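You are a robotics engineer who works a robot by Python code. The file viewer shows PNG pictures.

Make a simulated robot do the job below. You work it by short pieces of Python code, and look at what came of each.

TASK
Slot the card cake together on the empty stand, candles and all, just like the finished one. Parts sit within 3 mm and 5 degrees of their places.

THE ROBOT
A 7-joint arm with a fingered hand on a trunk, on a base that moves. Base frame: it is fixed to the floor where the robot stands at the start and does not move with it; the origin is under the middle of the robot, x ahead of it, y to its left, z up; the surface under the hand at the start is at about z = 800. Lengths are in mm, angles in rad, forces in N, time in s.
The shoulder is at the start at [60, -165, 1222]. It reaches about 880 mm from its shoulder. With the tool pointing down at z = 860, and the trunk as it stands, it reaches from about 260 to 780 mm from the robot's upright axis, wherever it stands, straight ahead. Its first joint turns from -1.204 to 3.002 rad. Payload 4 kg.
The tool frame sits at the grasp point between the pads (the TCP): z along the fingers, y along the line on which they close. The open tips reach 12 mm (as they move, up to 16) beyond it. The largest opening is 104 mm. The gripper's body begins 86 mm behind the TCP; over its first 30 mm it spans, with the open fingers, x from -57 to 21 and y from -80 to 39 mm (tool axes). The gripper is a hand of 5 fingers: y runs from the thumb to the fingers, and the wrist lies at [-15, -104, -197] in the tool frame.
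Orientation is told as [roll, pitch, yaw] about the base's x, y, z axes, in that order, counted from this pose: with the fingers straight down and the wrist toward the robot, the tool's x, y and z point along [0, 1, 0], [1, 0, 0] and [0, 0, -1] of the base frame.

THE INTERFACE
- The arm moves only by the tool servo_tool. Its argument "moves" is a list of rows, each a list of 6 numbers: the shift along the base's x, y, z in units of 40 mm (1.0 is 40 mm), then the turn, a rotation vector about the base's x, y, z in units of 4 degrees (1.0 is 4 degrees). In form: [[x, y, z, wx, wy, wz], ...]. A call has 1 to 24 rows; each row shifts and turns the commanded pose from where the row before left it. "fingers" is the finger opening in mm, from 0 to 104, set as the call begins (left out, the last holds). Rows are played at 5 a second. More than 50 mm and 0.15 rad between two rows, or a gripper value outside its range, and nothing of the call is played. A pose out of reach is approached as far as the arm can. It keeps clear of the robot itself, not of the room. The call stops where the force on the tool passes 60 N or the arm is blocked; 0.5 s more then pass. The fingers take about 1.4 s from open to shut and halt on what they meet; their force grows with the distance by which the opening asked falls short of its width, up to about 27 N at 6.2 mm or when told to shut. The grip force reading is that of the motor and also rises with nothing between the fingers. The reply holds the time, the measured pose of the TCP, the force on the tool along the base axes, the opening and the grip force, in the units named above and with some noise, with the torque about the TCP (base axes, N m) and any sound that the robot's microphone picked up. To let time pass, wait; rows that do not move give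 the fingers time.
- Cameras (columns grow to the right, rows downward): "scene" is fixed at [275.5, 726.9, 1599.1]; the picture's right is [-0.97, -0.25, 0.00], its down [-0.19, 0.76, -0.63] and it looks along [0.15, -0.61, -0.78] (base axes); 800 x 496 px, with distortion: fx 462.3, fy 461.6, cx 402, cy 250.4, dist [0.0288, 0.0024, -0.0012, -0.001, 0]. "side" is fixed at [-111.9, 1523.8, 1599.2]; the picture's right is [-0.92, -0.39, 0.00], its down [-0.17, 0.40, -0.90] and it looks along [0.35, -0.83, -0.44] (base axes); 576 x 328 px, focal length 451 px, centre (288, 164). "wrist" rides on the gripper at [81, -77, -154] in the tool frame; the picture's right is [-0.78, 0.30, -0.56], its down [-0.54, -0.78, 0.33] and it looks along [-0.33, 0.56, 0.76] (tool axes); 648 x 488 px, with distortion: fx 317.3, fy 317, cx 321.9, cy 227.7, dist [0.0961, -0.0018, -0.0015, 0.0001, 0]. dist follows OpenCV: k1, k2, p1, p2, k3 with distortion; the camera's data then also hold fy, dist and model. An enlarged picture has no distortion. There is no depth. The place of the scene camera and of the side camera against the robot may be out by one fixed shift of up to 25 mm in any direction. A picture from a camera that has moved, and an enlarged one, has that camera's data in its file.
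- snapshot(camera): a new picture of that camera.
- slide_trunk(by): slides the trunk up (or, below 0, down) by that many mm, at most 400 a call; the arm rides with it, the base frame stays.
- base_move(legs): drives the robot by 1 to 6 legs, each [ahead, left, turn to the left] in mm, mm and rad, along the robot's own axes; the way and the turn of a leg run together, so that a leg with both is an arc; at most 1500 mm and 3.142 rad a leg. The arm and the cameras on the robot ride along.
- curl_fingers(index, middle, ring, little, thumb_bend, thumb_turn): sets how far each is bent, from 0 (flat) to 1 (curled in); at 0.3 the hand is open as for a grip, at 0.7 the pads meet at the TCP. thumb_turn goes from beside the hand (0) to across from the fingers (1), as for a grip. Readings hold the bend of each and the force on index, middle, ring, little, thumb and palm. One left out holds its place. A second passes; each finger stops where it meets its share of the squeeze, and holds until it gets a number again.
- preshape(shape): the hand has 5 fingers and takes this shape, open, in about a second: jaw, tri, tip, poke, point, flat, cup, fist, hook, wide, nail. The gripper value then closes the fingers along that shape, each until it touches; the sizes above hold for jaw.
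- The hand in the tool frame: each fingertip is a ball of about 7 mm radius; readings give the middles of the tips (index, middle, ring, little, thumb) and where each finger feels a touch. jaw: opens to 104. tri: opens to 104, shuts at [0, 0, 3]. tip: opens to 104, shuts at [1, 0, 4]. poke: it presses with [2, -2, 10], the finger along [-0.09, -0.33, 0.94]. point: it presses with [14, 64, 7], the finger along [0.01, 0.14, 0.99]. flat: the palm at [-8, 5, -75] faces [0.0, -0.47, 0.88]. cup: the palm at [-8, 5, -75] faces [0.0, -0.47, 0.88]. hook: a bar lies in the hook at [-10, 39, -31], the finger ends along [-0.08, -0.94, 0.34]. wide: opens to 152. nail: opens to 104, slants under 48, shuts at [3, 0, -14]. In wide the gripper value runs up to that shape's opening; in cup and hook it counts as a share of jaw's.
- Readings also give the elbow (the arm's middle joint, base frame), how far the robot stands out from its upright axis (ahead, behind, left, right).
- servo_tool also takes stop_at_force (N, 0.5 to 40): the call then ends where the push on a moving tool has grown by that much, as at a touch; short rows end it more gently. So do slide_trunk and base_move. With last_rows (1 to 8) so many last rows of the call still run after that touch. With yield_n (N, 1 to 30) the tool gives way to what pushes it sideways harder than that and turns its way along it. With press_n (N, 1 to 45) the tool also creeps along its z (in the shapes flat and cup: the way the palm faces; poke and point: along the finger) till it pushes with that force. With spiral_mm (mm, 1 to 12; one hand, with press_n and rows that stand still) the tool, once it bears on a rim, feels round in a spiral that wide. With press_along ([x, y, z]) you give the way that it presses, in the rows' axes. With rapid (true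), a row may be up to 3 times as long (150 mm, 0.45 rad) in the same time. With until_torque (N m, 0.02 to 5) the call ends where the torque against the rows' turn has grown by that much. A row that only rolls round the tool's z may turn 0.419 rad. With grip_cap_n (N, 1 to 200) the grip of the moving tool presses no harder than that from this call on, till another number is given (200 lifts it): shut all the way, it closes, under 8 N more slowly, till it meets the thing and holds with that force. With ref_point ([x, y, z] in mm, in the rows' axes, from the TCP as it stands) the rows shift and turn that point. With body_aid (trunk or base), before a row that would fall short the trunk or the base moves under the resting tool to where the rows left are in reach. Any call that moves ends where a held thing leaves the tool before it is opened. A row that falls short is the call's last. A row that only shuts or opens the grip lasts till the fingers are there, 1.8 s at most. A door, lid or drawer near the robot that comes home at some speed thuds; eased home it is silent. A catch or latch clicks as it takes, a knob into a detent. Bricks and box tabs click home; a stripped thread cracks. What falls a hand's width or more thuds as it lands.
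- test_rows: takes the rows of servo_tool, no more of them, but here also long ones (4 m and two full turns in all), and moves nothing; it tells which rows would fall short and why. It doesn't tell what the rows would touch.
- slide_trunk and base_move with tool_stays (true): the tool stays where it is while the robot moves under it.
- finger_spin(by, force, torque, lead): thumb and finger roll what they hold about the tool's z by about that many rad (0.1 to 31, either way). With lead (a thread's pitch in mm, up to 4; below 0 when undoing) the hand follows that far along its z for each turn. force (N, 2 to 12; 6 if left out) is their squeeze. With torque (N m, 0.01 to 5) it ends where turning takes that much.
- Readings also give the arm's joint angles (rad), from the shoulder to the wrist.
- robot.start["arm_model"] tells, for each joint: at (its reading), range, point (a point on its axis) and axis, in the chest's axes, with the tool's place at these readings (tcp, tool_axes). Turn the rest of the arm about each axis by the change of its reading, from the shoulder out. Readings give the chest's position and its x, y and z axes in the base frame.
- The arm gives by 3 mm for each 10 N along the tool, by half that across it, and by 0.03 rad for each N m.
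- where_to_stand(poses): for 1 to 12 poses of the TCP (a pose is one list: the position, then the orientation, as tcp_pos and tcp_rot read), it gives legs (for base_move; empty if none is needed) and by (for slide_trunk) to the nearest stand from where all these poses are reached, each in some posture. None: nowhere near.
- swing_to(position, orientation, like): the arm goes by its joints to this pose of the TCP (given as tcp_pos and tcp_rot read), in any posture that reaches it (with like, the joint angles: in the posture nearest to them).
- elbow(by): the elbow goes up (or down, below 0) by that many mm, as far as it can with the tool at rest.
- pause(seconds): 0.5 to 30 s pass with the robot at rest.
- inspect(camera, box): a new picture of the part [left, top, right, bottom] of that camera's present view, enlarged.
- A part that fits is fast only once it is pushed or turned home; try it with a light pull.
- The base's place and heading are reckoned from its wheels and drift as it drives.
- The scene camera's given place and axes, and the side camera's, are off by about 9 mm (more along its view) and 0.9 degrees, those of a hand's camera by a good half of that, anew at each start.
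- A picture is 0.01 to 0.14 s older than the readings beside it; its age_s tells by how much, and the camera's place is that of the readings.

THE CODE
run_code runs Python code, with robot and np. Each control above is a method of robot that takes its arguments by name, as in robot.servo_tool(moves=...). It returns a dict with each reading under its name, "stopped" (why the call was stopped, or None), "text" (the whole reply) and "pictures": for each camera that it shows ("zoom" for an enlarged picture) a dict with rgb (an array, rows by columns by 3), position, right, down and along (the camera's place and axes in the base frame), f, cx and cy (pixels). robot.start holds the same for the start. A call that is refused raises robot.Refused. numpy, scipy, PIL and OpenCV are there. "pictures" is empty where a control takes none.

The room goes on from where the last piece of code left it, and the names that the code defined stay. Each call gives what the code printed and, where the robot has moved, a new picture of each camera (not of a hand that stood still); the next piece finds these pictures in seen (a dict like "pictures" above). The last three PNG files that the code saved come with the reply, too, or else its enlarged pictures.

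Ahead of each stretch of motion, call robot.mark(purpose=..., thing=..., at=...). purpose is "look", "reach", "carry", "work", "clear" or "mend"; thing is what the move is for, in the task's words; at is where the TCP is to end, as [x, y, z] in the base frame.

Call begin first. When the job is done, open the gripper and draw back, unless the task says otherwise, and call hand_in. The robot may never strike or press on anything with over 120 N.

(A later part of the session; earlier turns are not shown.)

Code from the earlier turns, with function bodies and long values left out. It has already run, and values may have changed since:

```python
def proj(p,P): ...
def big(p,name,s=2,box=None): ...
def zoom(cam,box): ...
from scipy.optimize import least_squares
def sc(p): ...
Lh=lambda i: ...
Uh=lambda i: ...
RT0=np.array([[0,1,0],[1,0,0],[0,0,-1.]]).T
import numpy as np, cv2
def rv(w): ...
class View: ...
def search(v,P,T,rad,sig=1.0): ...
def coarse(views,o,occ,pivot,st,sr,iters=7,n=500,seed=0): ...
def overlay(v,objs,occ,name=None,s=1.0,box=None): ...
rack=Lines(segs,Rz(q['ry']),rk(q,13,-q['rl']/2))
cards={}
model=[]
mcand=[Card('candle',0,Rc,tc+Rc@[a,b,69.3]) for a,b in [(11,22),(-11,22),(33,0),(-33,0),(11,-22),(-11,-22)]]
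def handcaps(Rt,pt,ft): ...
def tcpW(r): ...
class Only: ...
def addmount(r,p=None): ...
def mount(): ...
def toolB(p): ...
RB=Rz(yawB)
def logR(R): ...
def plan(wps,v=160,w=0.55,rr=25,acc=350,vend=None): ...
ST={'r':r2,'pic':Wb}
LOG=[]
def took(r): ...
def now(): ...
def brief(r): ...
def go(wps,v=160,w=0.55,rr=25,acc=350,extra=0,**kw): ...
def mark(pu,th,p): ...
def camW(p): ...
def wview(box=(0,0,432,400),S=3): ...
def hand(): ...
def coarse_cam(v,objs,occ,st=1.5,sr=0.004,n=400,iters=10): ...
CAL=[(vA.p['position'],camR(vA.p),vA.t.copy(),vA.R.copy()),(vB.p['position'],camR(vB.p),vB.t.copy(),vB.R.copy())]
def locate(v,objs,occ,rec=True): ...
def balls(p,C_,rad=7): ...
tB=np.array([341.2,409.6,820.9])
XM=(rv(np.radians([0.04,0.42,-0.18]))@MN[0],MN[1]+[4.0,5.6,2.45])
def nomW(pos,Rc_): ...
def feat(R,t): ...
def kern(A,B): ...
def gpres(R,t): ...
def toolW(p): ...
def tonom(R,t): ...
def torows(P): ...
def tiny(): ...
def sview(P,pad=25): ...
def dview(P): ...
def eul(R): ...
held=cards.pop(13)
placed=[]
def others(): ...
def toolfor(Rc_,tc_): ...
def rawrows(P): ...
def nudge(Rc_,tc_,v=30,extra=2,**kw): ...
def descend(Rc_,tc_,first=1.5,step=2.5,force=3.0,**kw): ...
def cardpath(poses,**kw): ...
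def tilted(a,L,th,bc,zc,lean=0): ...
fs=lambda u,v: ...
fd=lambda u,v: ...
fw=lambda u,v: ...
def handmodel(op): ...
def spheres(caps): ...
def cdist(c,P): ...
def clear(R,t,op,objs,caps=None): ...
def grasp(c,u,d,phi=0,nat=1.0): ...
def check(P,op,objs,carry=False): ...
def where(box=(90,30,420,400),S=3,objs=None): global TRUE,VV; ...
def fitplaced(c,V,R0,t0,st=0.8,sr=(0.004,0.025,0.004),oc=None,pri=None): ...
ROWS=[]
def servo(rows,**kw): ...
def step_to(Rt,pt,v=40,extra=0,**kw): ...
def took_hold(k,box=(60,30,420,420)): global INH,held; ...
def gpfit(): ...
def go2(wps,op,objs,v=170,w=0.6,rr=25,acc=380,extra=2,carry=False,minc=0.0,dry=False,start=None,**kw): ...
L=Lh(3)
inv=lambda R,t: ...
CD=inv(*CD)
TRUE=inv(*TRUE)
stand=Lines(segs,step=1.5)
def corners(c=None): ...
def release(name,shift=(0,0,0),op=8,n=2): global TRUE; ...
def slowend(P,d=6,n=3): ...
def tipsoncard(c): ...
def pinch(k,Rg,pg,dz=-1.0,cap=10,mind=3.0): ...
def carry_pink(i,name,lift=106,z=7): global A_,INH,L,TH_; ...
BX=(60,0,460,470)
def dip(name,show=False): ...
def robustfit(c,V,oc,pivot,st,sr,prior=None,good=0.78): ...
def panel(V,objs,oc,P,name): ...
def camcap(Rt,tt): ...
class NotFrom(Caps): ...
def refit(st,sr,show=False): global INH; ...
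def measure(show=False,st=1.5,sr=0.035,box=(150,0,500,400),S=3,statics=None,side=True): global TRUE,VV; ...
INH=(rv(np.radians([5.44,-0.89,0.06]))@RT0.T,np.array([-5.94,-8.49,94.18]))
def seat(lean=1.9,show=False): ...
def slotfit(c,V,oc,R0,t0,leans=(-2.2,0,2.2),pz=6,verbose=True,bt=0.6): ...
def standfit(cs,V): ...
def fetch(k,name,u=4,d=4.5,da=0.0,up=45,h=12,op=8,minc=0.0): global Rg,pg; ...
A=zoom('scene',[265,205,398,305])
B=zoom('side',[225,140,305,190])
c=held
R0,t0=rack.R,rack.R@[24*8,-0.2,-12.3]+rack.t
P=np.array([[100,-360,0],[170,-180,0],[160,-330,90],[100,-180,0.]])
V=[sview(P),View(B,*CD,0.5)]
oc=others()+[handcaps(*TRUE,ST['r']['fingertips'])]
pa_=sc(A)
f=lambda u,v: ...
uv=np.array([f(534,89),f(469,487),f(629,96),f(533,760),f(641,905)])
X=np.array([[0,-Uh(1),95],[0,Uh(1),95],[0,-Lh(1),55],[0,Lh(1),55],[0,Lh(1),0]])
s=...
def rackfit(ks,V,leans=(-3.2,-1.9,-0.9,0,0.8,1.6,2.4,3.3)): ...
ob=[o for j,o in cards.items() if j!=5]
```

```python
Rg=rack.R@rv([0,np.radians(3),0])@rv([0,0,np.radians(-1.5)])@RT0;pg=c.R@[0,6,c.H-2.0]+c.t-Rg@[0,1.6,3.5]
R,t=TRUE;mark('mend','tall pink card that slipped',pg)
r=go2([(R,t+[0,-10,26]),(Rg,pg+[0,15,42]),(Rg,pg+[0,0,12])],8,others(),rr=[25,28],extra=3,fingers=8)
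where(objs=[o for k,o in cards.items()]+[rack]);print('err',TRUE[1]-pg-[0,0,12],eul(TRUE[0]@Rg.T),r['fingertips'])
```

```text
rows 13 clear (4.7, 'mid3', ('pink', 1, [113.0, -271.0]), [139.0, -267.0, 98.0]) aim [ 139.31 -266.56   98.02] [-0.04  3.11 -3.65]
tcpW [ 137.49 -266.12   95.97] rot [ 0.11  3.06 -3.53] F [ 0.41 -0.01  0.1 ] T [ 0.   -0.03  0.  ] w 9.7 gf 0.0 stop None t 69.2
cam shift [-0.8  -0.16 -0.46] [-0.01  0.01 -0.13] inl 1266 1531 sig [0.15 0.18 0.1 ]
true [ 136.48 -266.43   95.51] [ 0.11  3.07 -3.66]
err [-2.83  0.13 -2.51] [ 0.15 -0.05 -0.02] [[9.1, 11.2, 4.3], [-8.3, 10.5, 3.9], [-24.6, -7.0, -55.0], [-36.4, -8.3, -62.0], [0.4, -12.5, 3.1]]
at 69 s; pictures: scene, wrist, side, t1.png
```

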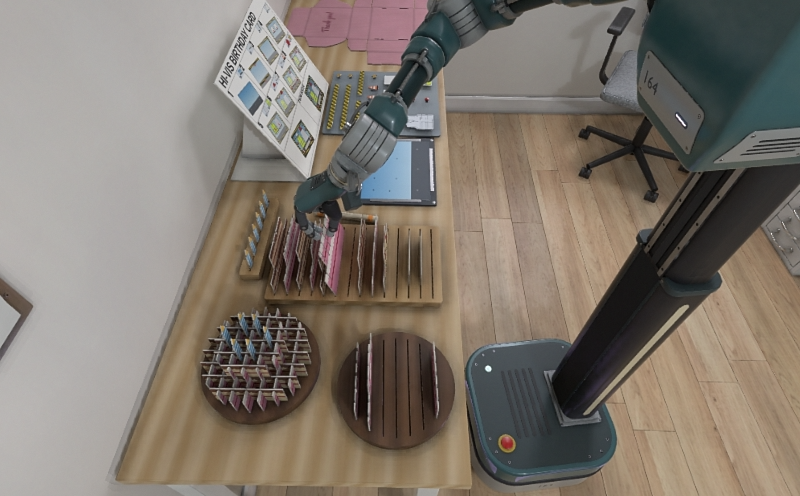

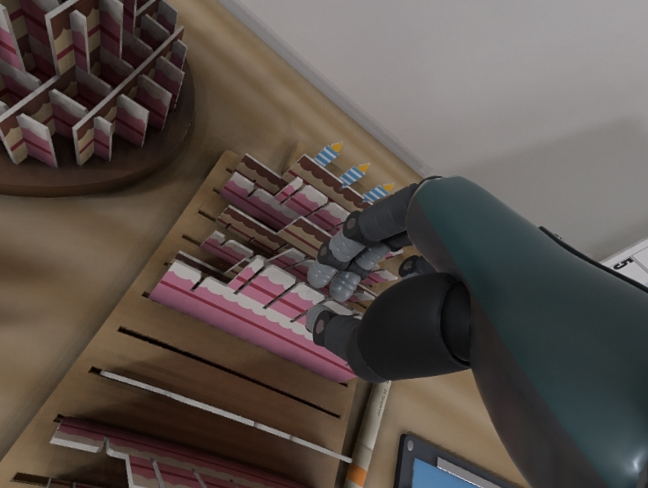

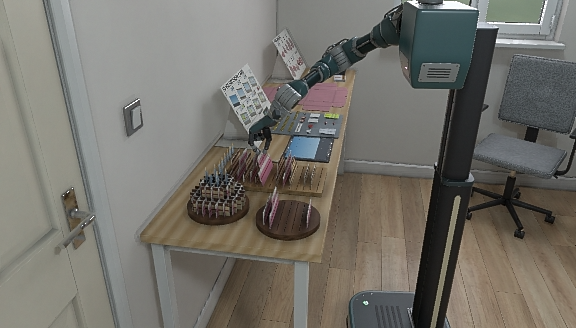

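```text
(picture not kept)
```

```python
def cumul():
    R=np.eye(3);t=np.zeros(3);out={}
    for rows,kw,li in ROWS:
        for w in rows: t=t+RB.T@w[:3]*40;R=rv(RB.T@np.radians(w[3:]*4))@R
        out[li]=(R.copy(),t.copy())
    return out
CU=cumul();ci=8;tab=[]
tr=[(nomW(a,b)[1],t-(R@XM[0].T)@XM[1],R@XM[0].T) for a,b,t,R in CAL]
base=None;j=9
for li,(R,t) in CU.items():
    nom=RB.T@(np.array(LOG[li]['tcp_pos'])-tB);d=[np.linalg.norm(x[0]-nom) for x in tr[j:j+1]]
    if d and d[0]<1.6:
        T=tr[j];j+=1
        if base is None: base=(R.T@T[2],T[1]-t)
        print(li,'true',T[1],'e',T[1]-t-base[1],'er',eul(T[2]@(R@base[0]).T),'nom e',T[0]-t-base[1],LOG[li]['trunk travel left (down, up)'][1],LOG[li]['chest position'][2])
    else: print(li,'   nom e',nom-t-(base[1] if base else 0))
```

```text
10    nom e [  -8.52 -324.13   48.84]
11    nom e [  -9.02 -322.14   47.88]
12    nom e [  -9.12 -322.12   47.58]
13    nom e [ -10.06 -323.75   48.38]
14    nom e [  -9.74 -322.88   49.27]
15    nom e [  -8.55 -323.49   48.65]
16    nom e [ -10.43 -322.88   50.32]
17    nom e [ -10.3  -323.7    49.22]
18    nom e [ -11.14 -321.88   48.15]
19    nom e [  -9.43 -323.12   50.87]
20    nom e [  -9.21 -323.07   50.57]
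21    nom e [  -9.69 -321.48   49.3 ]
22    nom e [  -9.29 -323.22   49.22]
23    nom e [  -8.65 -323.54   49.1 ]
24    nom e [  -9.17 -323.81   49.22]
25    nom e [ -10.51 -323.57   49.22]
26    nom e [  -9.64 -323.67   48.55]
27    nom e [  -9.69 -323.     48.92]
28    nom e [  -9.62 -323.12   49.12]
29    nom e [  -8.16 -324.67   50.83]
30    nom e [ -11.35 -324.86   49.71]
at 69 s; pictures: none, as the robot has not moved
```

```python
j=9;base=None;ERR=[]
for li,(R,t) in CU.items():
    nom=RB.T@(np.array(LOG[li]['tcp_pos'])-tB)
    if li in (11,18,29-100) : pass
    cand=[(np.linalg.norm(tr[m][0]-nom),m) for m in range(j,min(j+2,len(tr)))]
    if cand and cand[0][0]<2.3 and li not in (11,18,26):
        T=tr[j];j+=1
        if base is None: base=(R.T@T[2],np.array([-9.3,-323.2,49.3]))
        ERR.append((T[1],T[1]-t-base[1],eul(T[2]@(R@base[0]).T)))
        print(li,'true',T[1],'e',T[1]-t-base[1],'er',eul(T[2]@(R@base[0]).T),'nom e',T[0]-t-base[1],LOG[li]['chest position'][2])
    else: print(li,'skip',nom,[round(a,1) for a,b in cand])
print(len(tr),j)
```

```text
10 true [  -7.79 -316.84   37.84] e [ 0.78 -0.7   0.27] er [0. 0. 0.] nom e [-0.23 -0.14 -1.74] 1369.8
11 skip [  -9.3  -315.73   33.4 ] [np.float64(2.0), np.float64(277.1)]
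12 true [  -9.36 -316.59   34.78] e [ 0.21  0.2  -0.04] er [-0.37 -0.15  0.18] nom e [-0.75 -0.02 -0.04] 1369.8
13 true [ 65.38 -50.08  58.36] e [-1.98 -1.46  1.23] er [-0.2   0.16  0.03] nom e [-0.08 -1.82 -0.26] 1370.2
14 true [ 66.15 -47.93  51.74] e [-1.65 -0.91  1.01] er [-0.08 -0.06  0.29] nom e [ 0.53 -1.33  0.13] 1370.2
15 true [ 65.55 -50.13  44.48] e [-1.85 -0.1   0.83] er [ 0.07 -0.15  0.08] nom e [ 0.16 -0.33  0.28] 1370.4
16 true [ 64.27 -47.03  40.64] e [-3.3  -0.05  2.16] er [-0.2  -0.21  0.33] nom e [-1.12  0.65  0.59] 1370.4
17 skip [ 67.57 -47.47  38.4 ] [np.float64(224.7), np.float64(225.7)]
18 skip [  87.14 -264.4    88.5 ] [np.float64(2.2), np.float64(11.2)]
19 skip [  89.5  -266.06   79.1 ] [np.float64(10.3), np.float64(2.9)]
20 skip [  89.72 -266.01   78.8 ] [np.float64(10.6), np.float64(2.9)]
21 skip [ 46.78   3.9  103.  ] [np.float64(272.8), np.float64(276.8)]
22 skip [45.51  0.31 99.2 ] [np.float64(269.2), np.float64(273.1)]
23 skip [46.02 -1.28 92.8 ] [np.float64(267.4), np.float64(271.1)]
24 skip [48.43  3.88 82.5 ] [np.float64(272.2), np.float64(275.4)]
25 skip [48.28  4.12 82.5 ] [np.float64(272.5), np.float64(275.7)]
26 skip [ 115.72 -270.55   89.  ] [np.float64(27.3), np.float64(29.3)]
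27 skip [ 116.85 -269.82   78.1 ] [np.float64(30.4), np.float64(28.4)]
28 skip [ 116.92 -269.94   78.3 ] [np.float64(30.4), np.float64(28.4)]
29 skip [ 26.49   1.95 104.9 ] [np.float64(274.8), np.float64(278.9)]
30 skip [ 135.78 -267.51   95.7 ] [np.float64(47.3), np.float64(50.4)]
27 15
at 69 s; pictures: none, as the robot has not moved
```

```python
MAP={10:9,12:10,13:11,14:12,15:13,16:14,18:15,19:16,20:17,21:18,22:19,23:20,24:21,26:22,27:23,28:24,29:25,30:26}
for li,j in MAP.items():
    R,t=CU[li];T=tr[j];print(li,'true',T[1],'e',T[1]-t-base[1],'er',eul(T[2]@(R@base[0]).T),'nom e',T[0]-t-base[1],'rows',len(ROWS[li-10][0]))
```

```text
10 true [  -7.79 -316.84   37.84] e [ 0.78 -0.7   0.27] er [0. 0. 0.] nom e [-0.23 -0.14 -1.74] rows 3
12 true [  -9.36 -316.59   34.78] e [ 0.21  0.2  -0.04] er [-0.37 -0.15  0.18] nom e [-0.75 -0.02 -0.04] rows 3
13 true [ 65.38 -50.08  58.36] e [-1.98 -1.46  1.23] er [-0.2   0.16  0.03] nom e [-0.08 -1.82 -0.26] rows 16
14 true [ 66.15 -47.93  51.74] e [-1.65 -0.91  1.01] er [-0.08 -0.06  0.29] nom e [ 0.53 -1.33  0.13] rows 6
15 true [ 65.55 -50.13  44.48] e [-1.85 -0.1   0.83] er [ 0.07 -0.15  0.08] nom e [ 0.16 -0.33  0.28] rows 6
16 true [ 64.27 -47.03  40.64] e [-3.3  -0.05  2.16] er [-0.2  -0.21  0.33] nom e [-1.12  0.65  0.59] rows 7
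18 true [  87.14 -265.2    89.86] e [-1.85  0.51  0.22] er [-0.38 -0.02  0.39] nom e [-0.01  0.5  -0.27] rows 14
19 true [  88.86 -265.77   79.26] e [-0.77  0.37  1.73] er [-0.51 -0.04  0.38] nom e [-1.11 -2.46  0.67] rows 4
20 true [  88.99 -265.65   79.01] e [-0.64  0.49  1.47] er [-0.52 -0.02  0.4 ] nom e [-0.92 -2.39  0.35] rows 3
21 true [ 45.57   3.34 104.09] e [-1.6   1.16  1.09] er [-0.1  -0.05  0.22] nom e [ 0.75  1.59 -1.04] rows 18
22 true [ 43.64   0.16 100.02] e [-1.86 -0.16  0.74] er [-0.17 -0.2   0.23] nom e [ 0.1   0.85 -0.81] rows 7
23 true [43.97 -1.12 94.47] e [-1.4  -0.19  1.47] er [-0.39 -0.06  0.02] nom e [ 1.19  0.51 -0.13] rows 6
24 true [46.42  4.02 83.51] e [-1.88 -0.47  0.94] er [-0.11 -0.06  0.23] nom e [1.15 0.32 0.01] rows 7
26 true [ 115.55 -269.9    89.  ] e [-0.52  0.19 -0.76] er [-0.25 -0.09  0.27] nom e [-0.42 -0.75 -2.25] rows 16
27 true [ 116.88 -270.01   77.9 ] e [-0.36  0.01 -0.59] er [-0.34 -0.15  0.36] nom e [-0.34 -0.12 -0.96] rows 4
28 true [ 116.92 -270.15   78.16] e [-0.32 -0.13 -0.33] er [-0.35 -0.17  0.35] nom e [-0.24 -0.36 -0.82] rows 3
29 true [ 24.65   1.09 106.33] e [-0.7  -2.34  2.97] er [-0.38 -0.07  0.24] nom e [ 1.37 -2.56  2.14] rows 18
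30 true [ 136.48 -266.43   95.51] e [-1.35 -0.58  0.23] er [-0.29 -0.12  0.27] nom e [-0.16 -1.38 -0.28] rows 16
at 69 s; pictures: none, as the robot has not moved
```

```python
ERR=[]
for li,j in MAP.items():
    R,t=CU[li];T=tr[j];ERR.append((feat(T[2],T[1]),np.r_[T[1]-t-base[1],logR(T[2]@(R@base[0]).T)]))
CMD=[CU[30][0]@base[0],CU[30][1]+base[1]];LOST=[False]
def emean(R,t):
    F=np.array([e[0] for e in ERR]);Y=np.array([e[1] for e in ERR]);m=F.mean(0)
    k=lambda A,B:4+1.0*(A-m)@(B-m).T+0.5*np.exp(-((A[:,None]-B[None])**2).sum(2)/2)
    return (k(feat(R,t)[None],F)@np.linalg.solve(k(F,F)+0.8*np.eye(len(F)),Y))[0]
def enow(): return np.r_[TRUE[1]-CMD[1],logR(TRUE[0]@CMD[0].T)]
def noteerr(free=True):
    if LOST[0]:
        e=emean(*TRUE);CMD[0]=rv(-e[3:])@TRUE[0];CMD[1]=TRUE[1]-e[:3];LOST[0]=False
    elif free: ERR.append((feat(*TRUE),enow()))
    print('n',(enow()-emean(*TRUE))*np.r_[1,1,1,57.3,57.3,57.3])
def servo(rows,**kw):
    r=robot.servo_tool(moves=rows,**kw);ROWS.append((np.array(rows),kw,len(LOG)));took(r)
    for w in np.array(rows,float): CMD[1]=CMD[1]+RB.T@w[:3]*40;CMD[0]=rv(RB.T@np.radians(w[3:]*4))@CMD[0]
    if r['stopped']: LOST[0]=True
    brief(r);return r
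def rowsfor(P,rho):
    """P[0] is TRUE; the present passing error n is kept by rho at the end"""
    n0=enow()-emean(*P[0]);s=np.r_[0,np.cumsum([np.linalg.norm(b[1]-a[1]) for a,b in zip(P,P[1:])])];out=[]
    for (R,t),x in zip(P,s):
        f=np.clip((x-25)/60,0,1) if s[-1]>90 else (x/max(s[-1],1e-6))**0.5
        e=emean(R,t)+n0*(1-f*(1-rho));out.append((rv(-e[3:])@R,t-e[:3]))
    return rawrows(out)
def step_to(Rt,pt,v=40,extra=0,rho=0.6,**kw):
    print('step',pt-TRUE[1],eul(Rt@TRUE[0].T));return servo(rowsfor(plan([TRUE,(Rt,pt)],v=v,w=0.2,acc=200),rho)+[[0]*6]*extra,**kw)
def nudge(Rc_,tc_,v=30,extra=1,rho=0.6,**kw):
    Rt,pt=toolfor(Rc_,np.array(tc_,float));print('step',pt-TRUE[1],eul(Rt@TRUE[0].T))
    return servo(rowsfor(plan([TRUE,(Rt,pt)],v=v,w=0.15,acc=120),rho)+[[0]*6]*extra,**kw)
def cardpath(poses,rho=0.7,**kw):
    P=[TRUE]+[toolfor(R_,t_) for R_,t_ in poses];print('total',P[-1][1]-P[0][1],eul(P[-1][0]@P[0][0].T));return servo(rowsfor(P,rho),**kw)
def go2(wps,op,objs,v=170,w=0.6,rr=25,acc=380,extra=2,carry=False,minc=0.0,dry=False,start=None,pre=None,**kw):
    P=(pre or [])+plan([start or TRUE]+wps,v,w,rr,acc);c_=check(P,op,objs,carry);print('rows',len(P)-1,'clear',c_,'aim',wps[-1][1],eul(wps[-1][0]@RT0.T))
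    if dry: return P
    assert c_[0]>=minc
    rows=rowsfor(P,0.0)+[[0]*6]*extra
    while len(rows)>24 and not any(rows[-1]): rows.pop()
    assert len(rows)<=24
    return servo(rows,**kw)
def where(box=(90,30,420,400),S=3,objs=None,free=True):
    global TRUE,VV
    v=wview(box,S);locate(v,objs or list(cards.values())+[rack],others()+[hand()]);gpfit()
    Rt=v.R@XM[0].T;TRUE=(Rt,v.t-Rt@XM[1]);VV=[v];print('true',TRUE[1],eul(Rt@RT0.T));noteerr(free);tiny()
def measure(show=False,st=1.5,sr=0.035,box=(150,0,500,400),S=3,statics=None,side=True,free=True):
    global VV,TRUE
    v=wview(box,S);R,t=now();held.R=R@INH[0];held.t=R@INH[1]+t
    locate(v,statics or [stand]+model+placed,others()+[held,hand()]);gpfit()
    Rt=v.R@XM[0].T;tt=v.t-Rt@XM[1];TRUE=(Rt,tt);held.R=Rt@INH[0];held.t=Rt@INH[1]+tt;noteerr(free)
    P=np.vstack(held.lines());VV=[v,sview(P)]+([dview(P)] if side else [])
    if side: VV[2].wt=0.5
    return refit(st,sr,show)
noteerr(False)
piv=c.t+c.R@[0,0,2.5];ln0=16.86
def onarc(ln,d,y):
    Rr_=rack.R@rv([0,np.radians(ln-ln0),0])@rack.R.T;return Rg,Rr_@(c.R@[0,6,c.H-d]+c.t-piv)+piv-Rg@[0,y,3.5]
P=[TRUE,(Rg,pg+[0,0,8]),(Rg,pg+[0,0,4]),(Rg,pg),onarc(15.5,3,2.6),onarc(13.5,4.5,3),onarc(11,6.5,3),onarc(9,8,3),onarc(8.3,8.5,3),onarc(8.3,8.5,3)]
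print([clear(*x,8,[cards[3],cards[4]])[0] for x in P])
r=servo(rowsfor(P,0.5),stop_at_force=3)
where(objs=[o for k,o in cards.items() if k!=5]+[rack])
Rr_=rack.R@rv([0,np.radians(8.3-ln0),0])@rack.R.T;c.t=Rr_@(c.t-piv)+piv;c.R=Rr_@c.R
P=np.vstack(c.lines());V=[VV[0],sview(P)];oc=others()+[handcaps(*TRUE,ST['r']['fingertips'])]
print(robustfit(c,V,oc,c.t,1.5,[0.008,0.02,0.005]),R0.T@(c.t-t0),eul(R0.T@c.R),tipsoncard(c).ravel());panel(V,[c],oc,P,'a.png')
```

```text
n [-0.48 -0.65  0.04  0.06 -0.03 -0.06]
[7.5, 4.8, 1.4, -1.4, 1.5, 2.8, 2.0, 2.5, 3.0, 3.0]
tcpW [ 124.48 -265.57   82.25] rot [ 0.09  3.06 -3.75] F [-0.32 -0.43 -0.4 ] T [ 0.01 -0.01  0.01] w 9.7 gf 0.0 stop None t 71.3
cam shift [-0.93 -0.21 -0.53] [-0.02  0.01  0.03] inl 863 1170 sig [0.16 0.23 0.15]
true [ 123.57 -265.8    81.74] [ 0.07  3.07 -3.72]
n [-0.4  -0.17 -0.76  0.12 -0.06 -0.1 ]
(0.5964285714285714, [(146, 276, 0.085), (188, 284, 0.177)], array([0.15, 0.17, 0.35, 0.  , 0.  , 0.  ])) [0.6  1.96 2.78] [-0.11  3.26  0.31] [10.88 13.79 -3.99 10.33 -3.1  -4.26 -3.38  6.05 -3.5 ]
at 71 s; pictures: scene, wrist, side, t0.png, a.png
```

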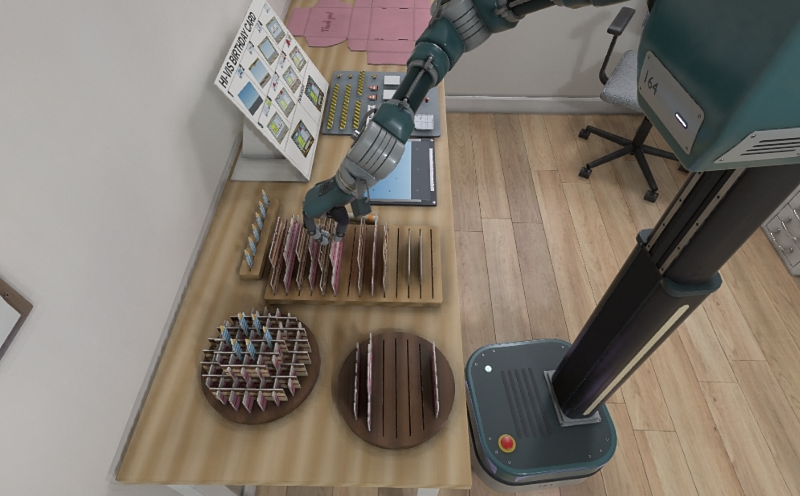

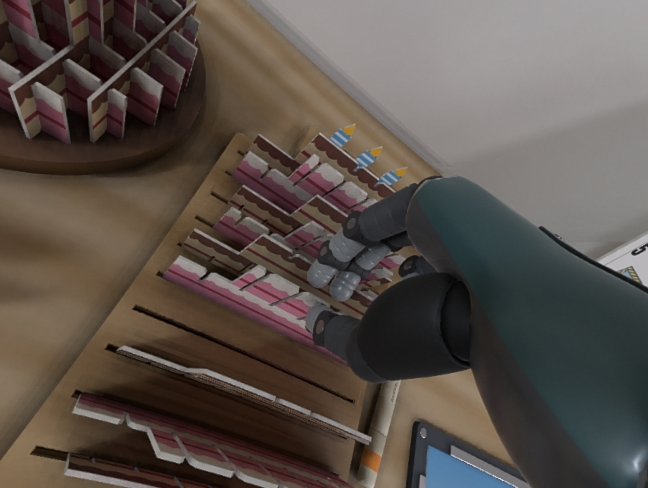

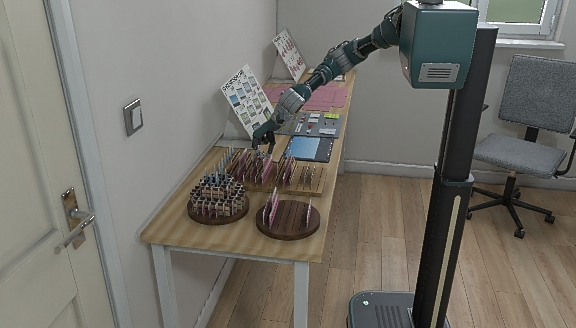

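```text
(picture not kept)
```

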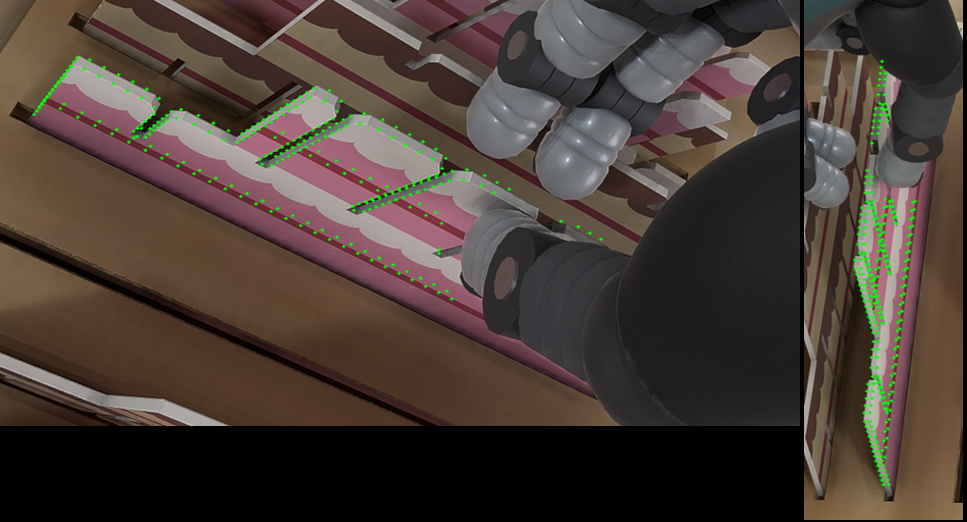

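```python
out=[]
for ln,z in ((3.2,0),(3.3,1.2),(2,0)):
    c.R=R0@rv([0,np.radians(ln),0]);c.t=t0+R0@[-0.2,2,z];f=robustfit(c,V,oc,c.t,0.6,[0.005,0.01,0.004]);out.append((f[0],c.R.copy(),c.t.copy()));print(f,R0.T@(c.t-t0),eul(R0.T@c.R),tipsoncard(c).ravel())
_,c.R,c.t=max(out,key=lambda o:o[0]);print(ST['r']['fingertips'],ST['r']['finger forces']);panel(V,[c],oc,P,'a.png')
```

```text
(0.8543516873889876, [(217, 277, 0.037), (264, 286, 0.076)], array([0.09, 0.14, 0.25, 0.  , 0.  , 0.  ])) [-0.38  2.25  1.55] [ 0.2   3.87 -0.02] [10.72 14.08 -2.67 10.27 -2.82 -2.85 -3.5   6.26 -2.29]
(0.8538324420677362, [(222, 277, 0.04), (257, 284, 0.103)], array([0.09, 0.14, 0.25, 0.  , 0.  , 0.  ])) [-0.32  2.21  1.46] [ 0.16  3.8  -0.03] [10.78 14.05 -2.59 10.33 -2.85 -2.78 -3.44  6.23 -2.19]
(0.8543516873889876, [(217, 277, 0.037), (264, 286, 0.076)], array([0.09, 0.14, 0.25, 0.  , 0.  , 0.  ])) [-0.38  2.25  1.56] [ 0.2   3.87 -0.02] [10.72 14.08 -2.68 10.27 -2.82 -2.86 -3.5   6.26 -2.29]
[[9.1, 11.2, 4.3], [-8.3, 10.5, 3.9], [-24.6, -7.0, -55.0], [-36.4, -8.3, -62.0], [0.4, -12.5, 3.1]] [0.0, 0.0, 0.0, 0.1, 0.0, 0.0]
at 71 s; pictures: a.png
```

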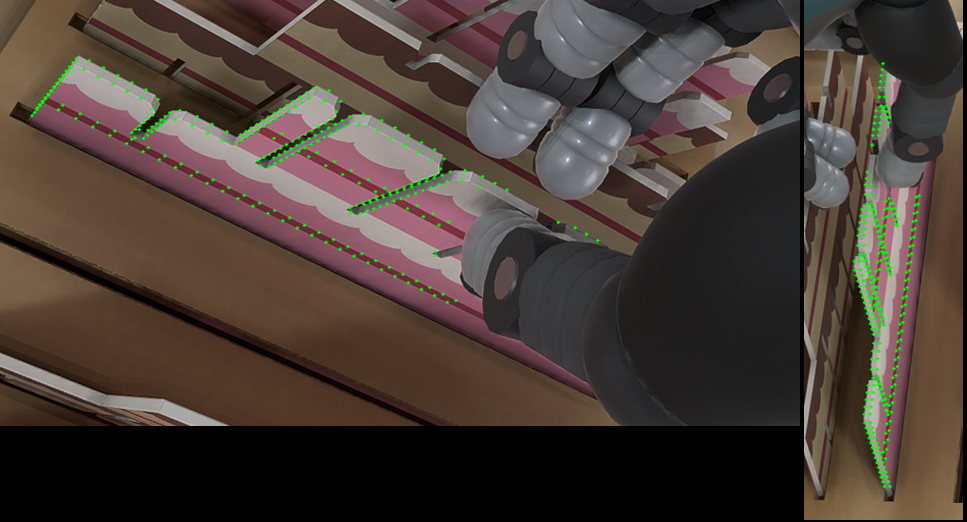

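```python
Rg=rack.R@rv([0,np.radians(-1.5),0])@rv([0,0,np.radians(-1.0)])@RT0;pg=c.R@[0,5,c.H-8.5]+c.t-Rg@[0,0.3,3.3]
print(pg,clear(Rg,pg,8,[cards[4]]),check([TRUE,(Rg,pg)],9,[c]))
def took_hold(k,box=(60,30,420,420)):
    global held,INH,TRUE,VV
    held=cards.pop(k);v=wview(box);locate(v,list(cards.values())+[rack],others()+[held,hand()]);gpfit()
    Rt=v.R@XM[0].T;tt=v.t-Rt@XM[1];TRUE=(Rt,tt);noteerr(False)
    VV=[v,sview(np.vstack(held.lines()))];oc=others()+[handcaps(Rt,tt,ST['r']['fingertips']),NotFrom(camcap(Rt,tt),v.t)]
    f,s,sg=robustfit(held,VV,oc,held.t+[0,0,6],0.6,[0.005,0.025,0.005])
    INH=(Rt.T@held.R,Rt.T@(held.t-tt));held.zmin=None
    print(round(f,2),'true',tt,'card',held.t,eul(held.R),'in hand',INH[1],eul(INH[0]@RT0));print('tips',tipsoncard(held).ravel());tiny()
pinch(5,Rg,pg,dz=0)
print([l for l in ST['r']['text'].split('\n') if l.startswith(('touch','mean'))])
R,t=TRUE;mark('carry','tall pink card',t+[0,0,22])
P=[(R,t+[0,0,z]) for z in (0,1.5,4,7,10.5,14,18,22)]
r=servo(rowsfor(P,1.0),stop_at_force=2.5);print(r['fingertips'],r['finger forces'],[l for l in r['text'].split('\n') if l.startswith(('touch','mean'))])
measure(show=True,box=(60,30,420,420),statics=list(cards.values())+[rack],side=False,st=1,sr=0.03);print(tipsoncard(held).ravel())
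```

```text
[ 119.09 -266.68   76.27] (2.3, 'mnail', ('brown', 0, [137.0, -274.0])) (3.2, 'mid3', ('pink', 1, [113.0, -271.0]), [119.0, -267.0, 76.0])
step [-4.48 -0.88 -5.48] [-0.27 -4.45  0.58]
tcpW [ 119.07 -265.34   76.17] rot [-0.06 -1.27 -3.21] F [-0.68  0.18  0.1 ] T [-0.02 -0.    0.03] w 9.7 gf 0.1 stop None t 72.6
cam shift [-0.92 -0.96  0.2 ] [0.   0.03 0.03] inl 993 1508 sig [0.12 0.2  0.12]
true [ 118.11 -266.25   76.32] [-0.05 -1.24 -3.18]
n [-1.09  0.29 -0.36  0.09  0.1  -0.08]
err [-0.98  0.43  0.06] tips [ 5.81 13.47 -7.92  5.53 -3.42 -8.09 -8.33  5.52 -8.58] clear (3.2, 'inail', ('brown', 0, [137.0, -274.0]))
tcpW [ 119.1  -265.16   76.39] rot [-0.04 -1.28 -3.17] F [ 0.24 -0.27  0.2 ] T [ 0.01  0.02 -0.02] w 1.9 gf 10.2 stop None t 74.0
[[9.0, 4.3, 3.4], [-9.8, 5.4, 4.1]] [-0.4, -7.1, 2.2] [3.6, 4.3, 0.0, 0.0, 8.0, 0.0]
cam shift [-0.63 -1.04  0.29] [0.06 0.07 0.04] inl 1024 1356 sig [0.12 0.2  0.12]
n [-0.85  0.55 -0.19  0.15  0.13 -0.03]
0.83 true [ 118.35 -266.     76.5 ] card [ 113.43 -271.15  -13.93] [ 0.49  2.49 -2.24] in hand [-5.49 -6.54 90.31] [ 3.72  0.38 -0.89]
tips [ 8.09 14.11 -7.38  7.84 -2.79 -7.48 -6.04  6.13 -7.64]
['mean force: [0.07, -0.08, 0.18]', 'touch: [[8.6, -0.5, 2.9], [-9.9, -0.7, 3.4], -, -, [-0.3, -2.6, 1.9]]']
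tcpW [ 118.81 -267.26   98.52] rot [-0.04 -1.25 -3.21] F [0.3  0.34 0.3 ] T [-0.02  0.03 -0.01] w 1.7 gf 9.3 stop None t 75.8
[[9.0, 4.3, 3.4], [-8.7, 4.6, 3.0], [-24.8, -5.1, -65.2], [-37.8, -6.2, -70.5], [-0.4, -7.1, 2.2]] [3.8, 4.0, 0.0, 0.0, 7.8, 0.0] ['touch: [[8.9, 0.9, 3.4], [-9.2, 0.5, 3.0], -, -, [-0.6, -1.3, 1.5]]']
cam shift [1.01 0.09 0.07] [0.03 0.06 0.06] inl 1125 1458 sig [0.13 0.22 0.12]
n [ 0.48 -0.43 -0.19  0.11  0.14 -0.05]
fit 0.88 [(275, 321, 0.046), (330, 368, 0.076)] sig [0.06 0.1  0.18]
card [ 113.19 -271.69    7.95] [ 0.68  3.43 -2.94] in hand [-5.06 -8.15 90.37] [ 4.61  0.65 -0.19] true [ 119.74 -267.02   98.47]
[ 8.15 14.22 -7.15  8.1  -2.68 -7.16 -5.88  6.06 -7.59]
at 76 s; pictures: scene, wrist, side, t1.png, t0.png, m1.png
```

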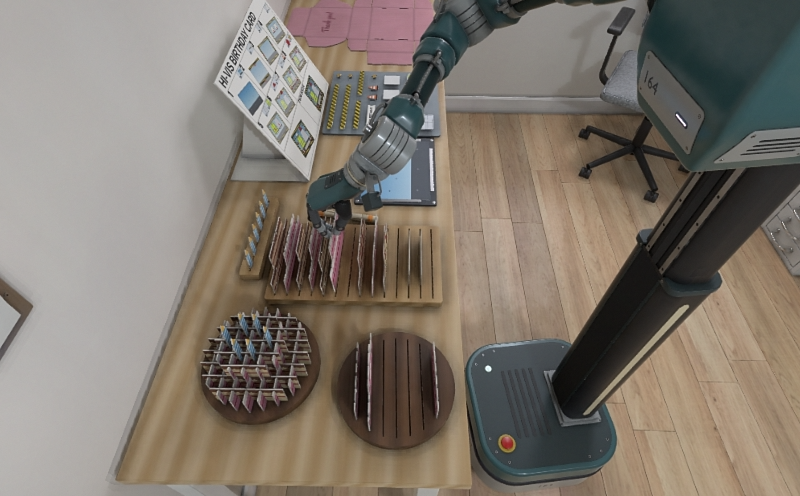

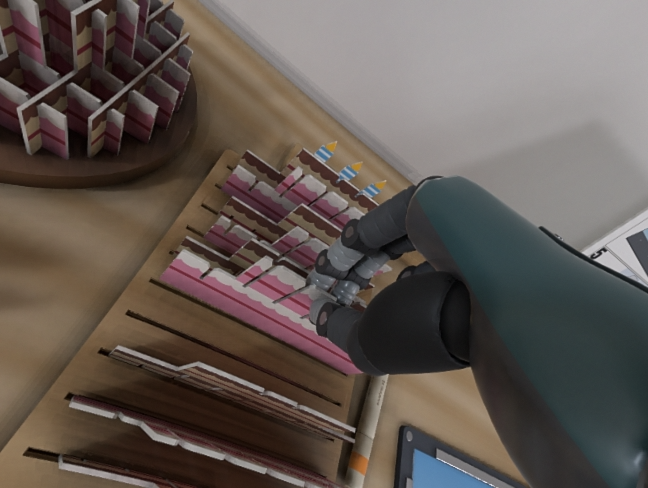

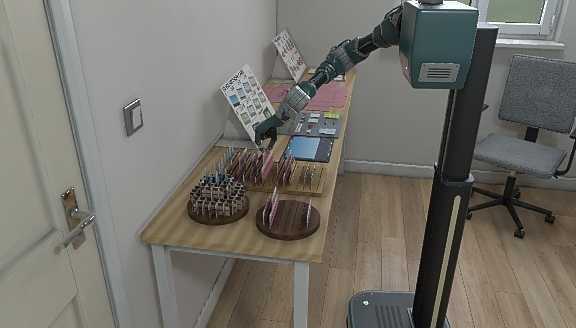

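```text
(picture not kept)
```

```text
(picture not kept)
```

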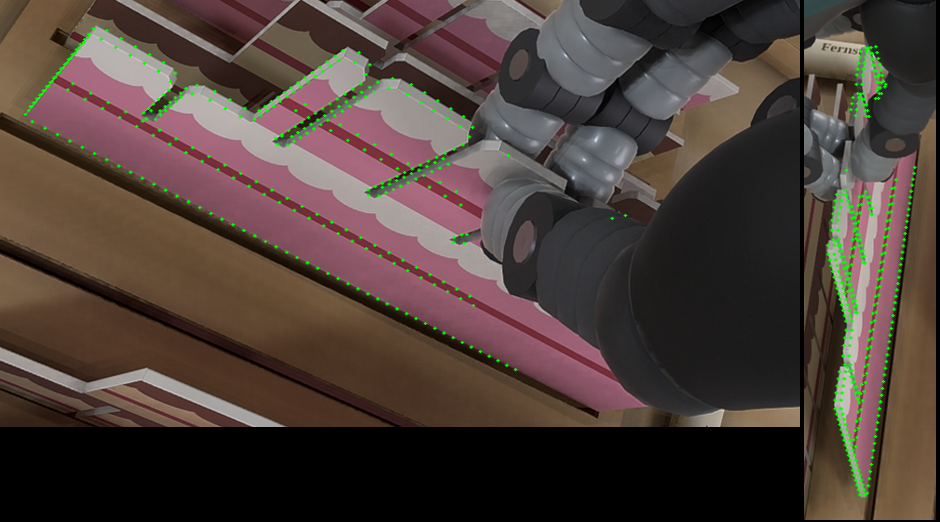

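```python
def carry_pink(i,name,z=6):
    global L,A_,TH_
    L=Lh(abs(i));A_=22*i;TH_=np.degrees(8/(2*L))
    Rt,pt=toolfor(*tilted(A_,L,TH_,-L+2.2,z));R,t=TRUE;zt=t[2]+(95-held.t[2])
    mark('carry',name,pt-[0,0,18]);ob=others()
    r=go2([(R,np.array([t[0],t[1],zt+4])),(Rt,np.array([pt[0]-2,pt[1]-20,zt+2])),(Rt,pt+[-1,0,25]),(Rt,pt)],0,ob,rr=[22,50,20],carry=True,minc=0.5,v=170,acc=300,extra=3)
    print(r['finger forces'])
    if r['finger forces'][4]<2: print('LOST');return
    measure(box=BX,st=1.2,sr=0.02);corners();print(tipsoncard(held).ravel())
carry_pink(1,'tall pink card')
```

```text
rows 17 clear (11.4, 'mnail', ('pink', 2, [44.0, 0.0]), [23.0, 4.0, 101.0]) aim [ 22.88   3.92 100.85] [ 2.03 -4.61 -0.29]
tcpW [ 22.14   2.75 100.46] rot [ 2.22 -4.74 -0.38] F [-0.64 -0.45  0.6 ] T [ 0.01 -0.02 -0.01] w 1.7 gf 10.2 stop None t 79.8
[3.7, 3.7, 0.0, 0.1, 7.6, 0.0]
cam shift [ 0.65  1.27 -0.45] [-0.04  0.08 -0.03] inl 1929 2346 sig [0.1  0.18 0.13]
n [-0.29 -0.04 -0.78  0.12 -0.04 -0.09]
fit 0.79 [(265, 322, 0.07), (175, 234, 0.059), (233, 293, 0.186)] sig [0.06 0.12 0.15]
card [21.38  2.32  8.23] [ 2.86  0.35 -0.3 ] in hand [-5.07 -8.58 91.19] [5.   0.67 0.03] true [22.54  3.87 99.94]
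corners [ 20.9  -82.78   3.98] [21.85 87.41 12.48] L 85.21
[ 7.86 14.3  -6.25  7.87 -2.6  -6.25 -6.14  6.1  -6.78]
at 80 s; pictures: scene, wrist, side, t0.png
```

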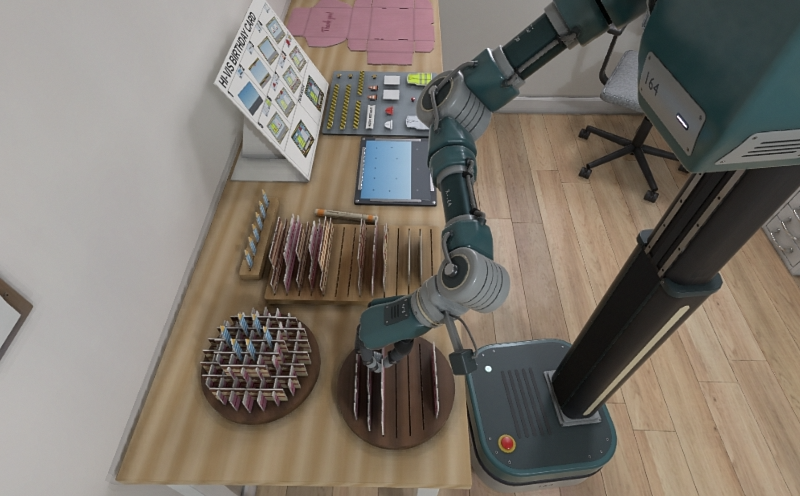

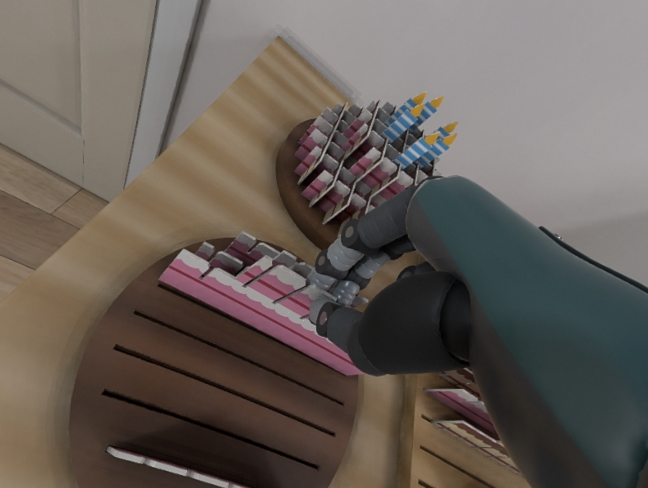

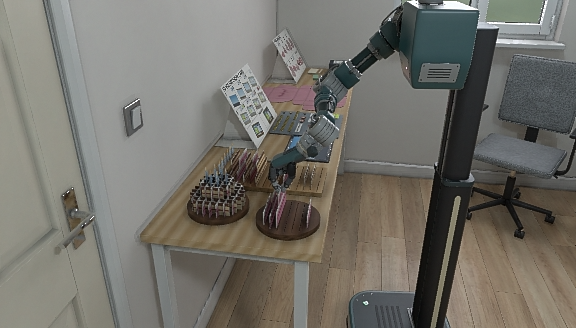

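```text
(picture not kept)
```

```python
def dip(name,show=False):
    z0=(held.R@[0,-L,0]+held.t)[2]
    zs=[z for z in ([(z0+1.5)/2] if z0>3 else [])]+[min(z0,1.3),0.2,-1.5]
    ps=[tilted(A_,L,TH_,-L+2.0,z) for z in zs]+[tilted(A_,L,TH_,-L+1.3,-3.2),tilted(A_,L,TH_,-L+0.1,-4.4),tilted(A_,L,TH_,-L-0.5,-5.0)]
    mark('work',name+' into its groove',toolfor(*tilted(A_,L,0,-L,-10.4))[1]);held.zmin=1.0
    r=cardpath(ps,stop_at_force=4);measure(box=BX,st=0.7,sr=0.015,show=show);corners()
dip('tall pink card')
```

```text
total [ 0.05 -2.63 -9.23] [-0.17 -0.35  0.3 ]
tcpW [23.08  1.   90.72] rot [ 1.69 -5.1   0.16] F [-0.14  0.66  0.7 ] T [ 0.01  0.01 -0.01] w 1.7 gf 9.9 stop None t 81.6
cam shift [-0.34  0.66 -0.06] [ 0.07  0.07 -0.02] inl 1931 2320 sig [0.09 0.16 0.13]
n [-0.22  0.48 -0.69 -0.16 -0.06  0.13]
fit 0.72 [(223, 288, 0.077), (137, 209, 0.08), (173, 247, 0.174)] sig [0.1  0.11 0.18]
card [22.   -0.22 -1.39] [2.6  0.02 0.21] in hand [-4.84 -8.6  91.35] [5.06 0.85 0.03] true [22.54  1.81 90.47]
corners [ 22.32 -85.34  -5.27] [21.69 84.9   2.48] L 85.21
at 82 s; pictures: scene, wrist, side, t1.png
```

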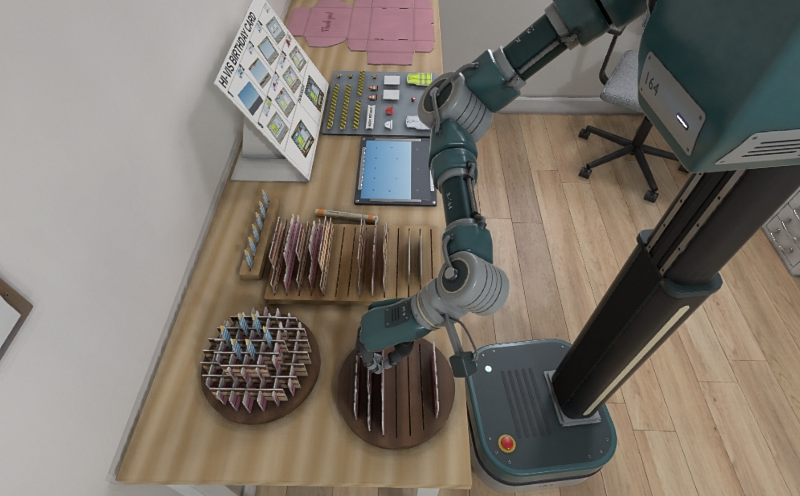

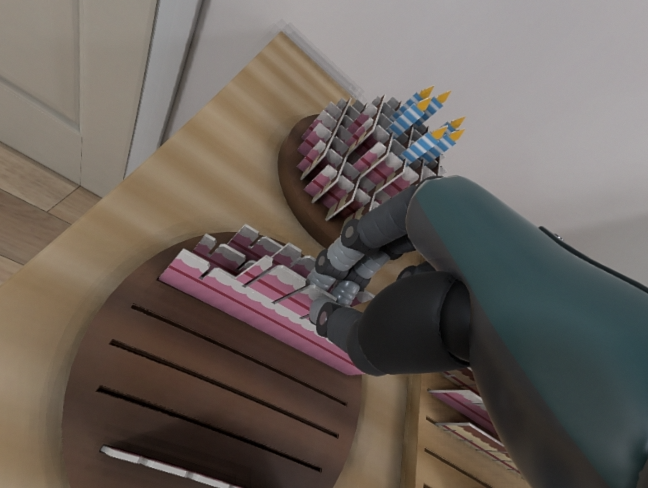

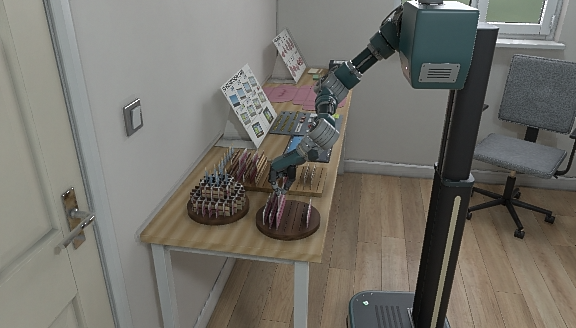

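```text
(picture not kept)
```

```python
def seat(zf=-10.3,lean=0.0,show=False):
    c0=held.R@[0,-L,0]+held.t;th=np.degrees(np.arcsin(held.R[2,1]));z=c0[2]
    ps=[tilted(A_,L,th*0.8,-L-0.2,z-0.2),tilted(A_,L,th*0.5,-L-0.4,min(z-0.4,-5)),tilted(A_,L,th*0.2,-L-0.4,min(z-0.6,-5.6)),tilted(A_,L,0,-L-0.2,max(zf,-7.2),lean*0.5),tilted(A_,L,0,-L,(zf-7.2)/2,lean),tilted(A_,L,0,-L,zf,lean)]
    r=cardpath(ps,stop_at_force=5);measure(box=BX,st=0.7,sr=0.02,show=show,free=False);corners()
for zf in (-10.3,-8.5,-7.5):
    R,t=toolfor(*tilted(A_,L,0,-L,zf));print(zf,clear(R,t,0,placed)[:2],clear(R,t,6,placed)[:2],clear(R,t-[1,0,0],6,placed)[:2])
seat(-9.0)
print(clear(*TRUE,0,placed),clear(*TRUE,6,placed))
```

```text
-10.3 (0.2, 'mid3') (-1.7, 'mid3') (-0.9, 'mid3')
-8.5 (1.2, 'mid3') (-0.8, 'mid3') (0.1, 'mid3')
-7.5 (1.8, 'mid3') (-0.3, 'mid3') (0.6, 'mid3')
total [-0.03  4.39 -7.79] [-2.6  -0.03 -0.21]
tcpW [21.25  5.31 81.94] rot [-0.63 -4.91  0.19] F [ 0.75 -0.3   0.3 ] T [-0.   -0.04  0.  ] w 1.1 gf 10.2 stop None t 83.2
cam shift [ 0.17 -0.16 -0.29] [ 0.02 -0.06  0.06] inl 1730 2268 sig [0.11 0.17 0.17]
n [-0.99 -0.56 -1.45  0.12  0.05  0.31]
fit 0.68 [(222, 265, 0.061), (124, 189, 0.036), (114, 221, 0.351)] sig [0.12 0.12 0.2 ]
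card [22.29 -0.48 -9.07] [ 0.07 -1.1  -0.16] in hand [-4.81 -7.29 90.54] [3.88 0.66 0.42] true [21.67  5.3  81.71]
corners [ 22.05 -85.69  -9.17] [22.53 84.72 -8.97] L 85.21
(0.9, 'mid3', ('pink', 2, [44.0, 0.0])) (-1.0, 'mid3', ('pink', 2, [44.0, 0.0]))
at 83 s; pictures: scene, wrist, side, t0.png
```

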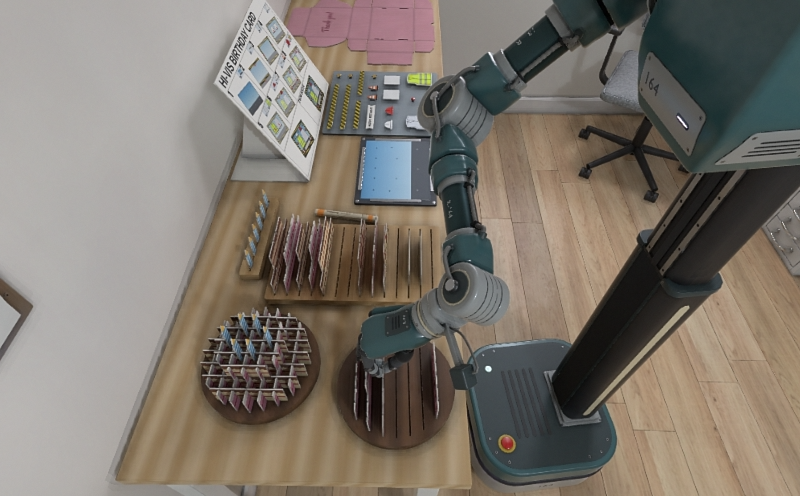

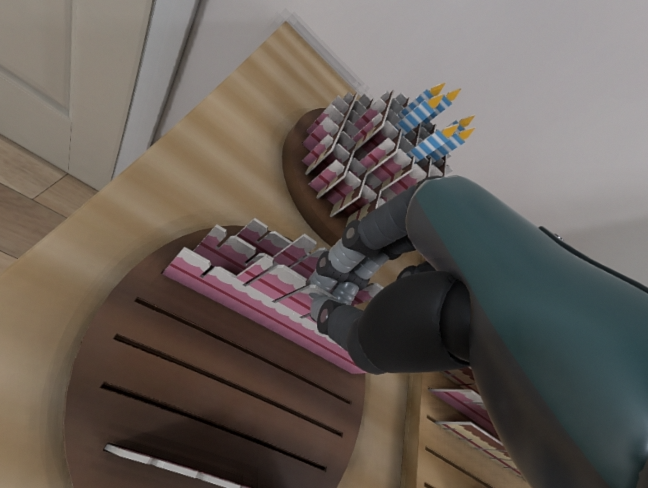

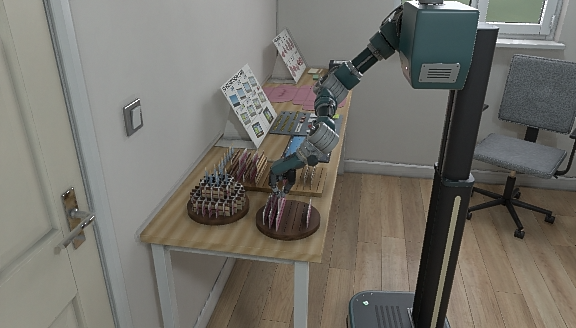

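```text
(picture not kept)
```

```python
def release(name,shift=(0,0,0),op=8,n=2):
    global TRUE
    mark('clear',name,TRUE[1]+[0,0,30]);d=np.array(shift,float)
    r=servo([[0]*6]+[np.r_[RB@d/40,0,0,0].tolist()]+[[0]*6]*(n-2),fingers=op);TRUE=(TRUE[0],TRUE[1]+d);placed.append(held);held.zmin=1.0;print(r['fingertips'][:2],r['fingertips'][4])
NAT=rv(np.radians([0,-4.5,0]))@rv(np.radians([0,0,-0.7]))
def bestgrasp(k,u,d,op):
    c=cards[k];ob=[o for j,o in cards.items() if j!=k];best=None
    R=rack.R@rv([0,logR(rack.R.T@c.R)[1]*0.5,0])@NAT@RT0
    for y in np.arange(-1.6,1.61,0.4):
        t=c.R@[0,u,c.H-d]+c.t-R@[0,y,3.2];s=min(clear(R,t,op,ob)[0],1.5)-0.25*abs(y+0.4)
        if best is None or s>best[0]: best=(s,R,t,y)
    print('grasp',best[2],'y',round(best[3],1),clear(best[1],best[2],op,ob));return best[1],best[2]
def fetch(k,name,u=5,d=7.5,up=40,h=15,op=7,minc=0.0,via=None):
    global Rg,pg
    Rg,pg=bestgrasp(k,u,d,op)
    R,t=TRUE;mark('reach',name,pg);zt=max(t[2]+up,pg[2]+up,120)
    r=go2([(R,np.array([t[0],t[1],zt])),(Rg,np.array([pg[0],pg[1]+10,zt])),(Rg,pg+[0,0,h])],op,list(cards.values())+placed[:-1]+model+mcand,rr=[28,30],extra=2,minc=minc,fingers=op)
    where();print('err',TRUE[1]-pg-[0,0,h],eul(TRUE[0]@Rg.T))
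    rackfit([k-1,k,k+1],[VV[0],sview(np.vstack(cards[k].lines()))]);Rg,pg=bestgrasp(k,u,d,op)
held.pos=1
release('tall pink card',(-0.3,0,3),op=7)
fetch(8,'widest pink card',minc=-1.5)
PS=np.array([[-70,-90,0],[70,90,0],[50,-56,85],[-50,-56,85],[-70,90,45.]])
def standfit(cs,V):
    oc=others()+[handcaps(*TRUE,ST['r']['fingertips'])]
    for c in cs: slotfit(c,V,oc,np.eye(3),np.array([22*c.pos,0,-10.5]),pz=5,leans=(-3.8,-2.8,-1.9,-0.9,0,0.9,1.9,2.8,3.8))
standfit(placed[2:],[sview(PS),dview(PS)])
```

```text
tcpW [21.49  6.21 83.03] rot [-0.63 -4.98  0.3 ] F [-1.14 -0.01  1.2 ] T [ 0.05 -0.    0.03] w 6.8 gf 0.0 stop None t 84.5
[[8.5, 7.2, 2.5], [-9.3, 7.4, 3.2]] [0.0, -9.3, 2.1]
grasp [  40.51 -265.82   75.95] y -1.6 (-0.6, 'tnail', ('brown', 2, [18.0, -270.0]))
rows 13 clear (2.7, 'th3', ('pink', 0, [42.0, -271.0]), [41.0, -266.0, 91.0]) aim [  40.51 -265.82   90.95] [-0.12 -5.32 -2.84]
tcpW [  40.6  -266.39   90.13] rot [ 0.02 -5.36 -2.64] F [ 0.69 -0.91 -0.7 ] T [-0.01 -0.01 -0.04] w 6.9 gf 0.1 stop None t 87.7
cam shift [-0.32  0.29 -0.05] [-0.1  -0.04 -0.02] inl 1441 2006 sig [0.08 0.14 0.12]
true [  40.33 -266.39   90.3 ] [-0.08 -5.4  -2.66]
n [-0.16 -0.5  -0.56  0.03 -0.07  0.16]
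err [-0.18 -0.57 -0.65] [ 0.03 -0.09  0.18]
brown 1 fit 0.77 t [ 0.01 -0.   -0.03] rot [ 0.06  1.57 -0.06] top 2.33
pink 0 fit 0.75 t [ 0.16 -0.01 -0.1 ] rot [ 0.07 -1.95  0.01] top -3.08
brown 2 fit 0.86 t [-0.02 -0.05 -0.16] rot [ 0.03  1.97 -0.05] top 2.9
grasp [  40.45 -265.83   75.95] y -1.6 (-1.1, 'tnail', ('brown', 2, [18.0, -270.0]))
pink 2 fit 0.78 t [0.1  0.29 0.06] rot [0.06 2.06 0.  ] top 3.51
pink 1 fit 0.54 t [ 0.28 -0.14 -0.04] rot [ 0.01 -1.05  0.03] top -1.46
at 88 s; pictures: scene, wrist, side, t0.png
```

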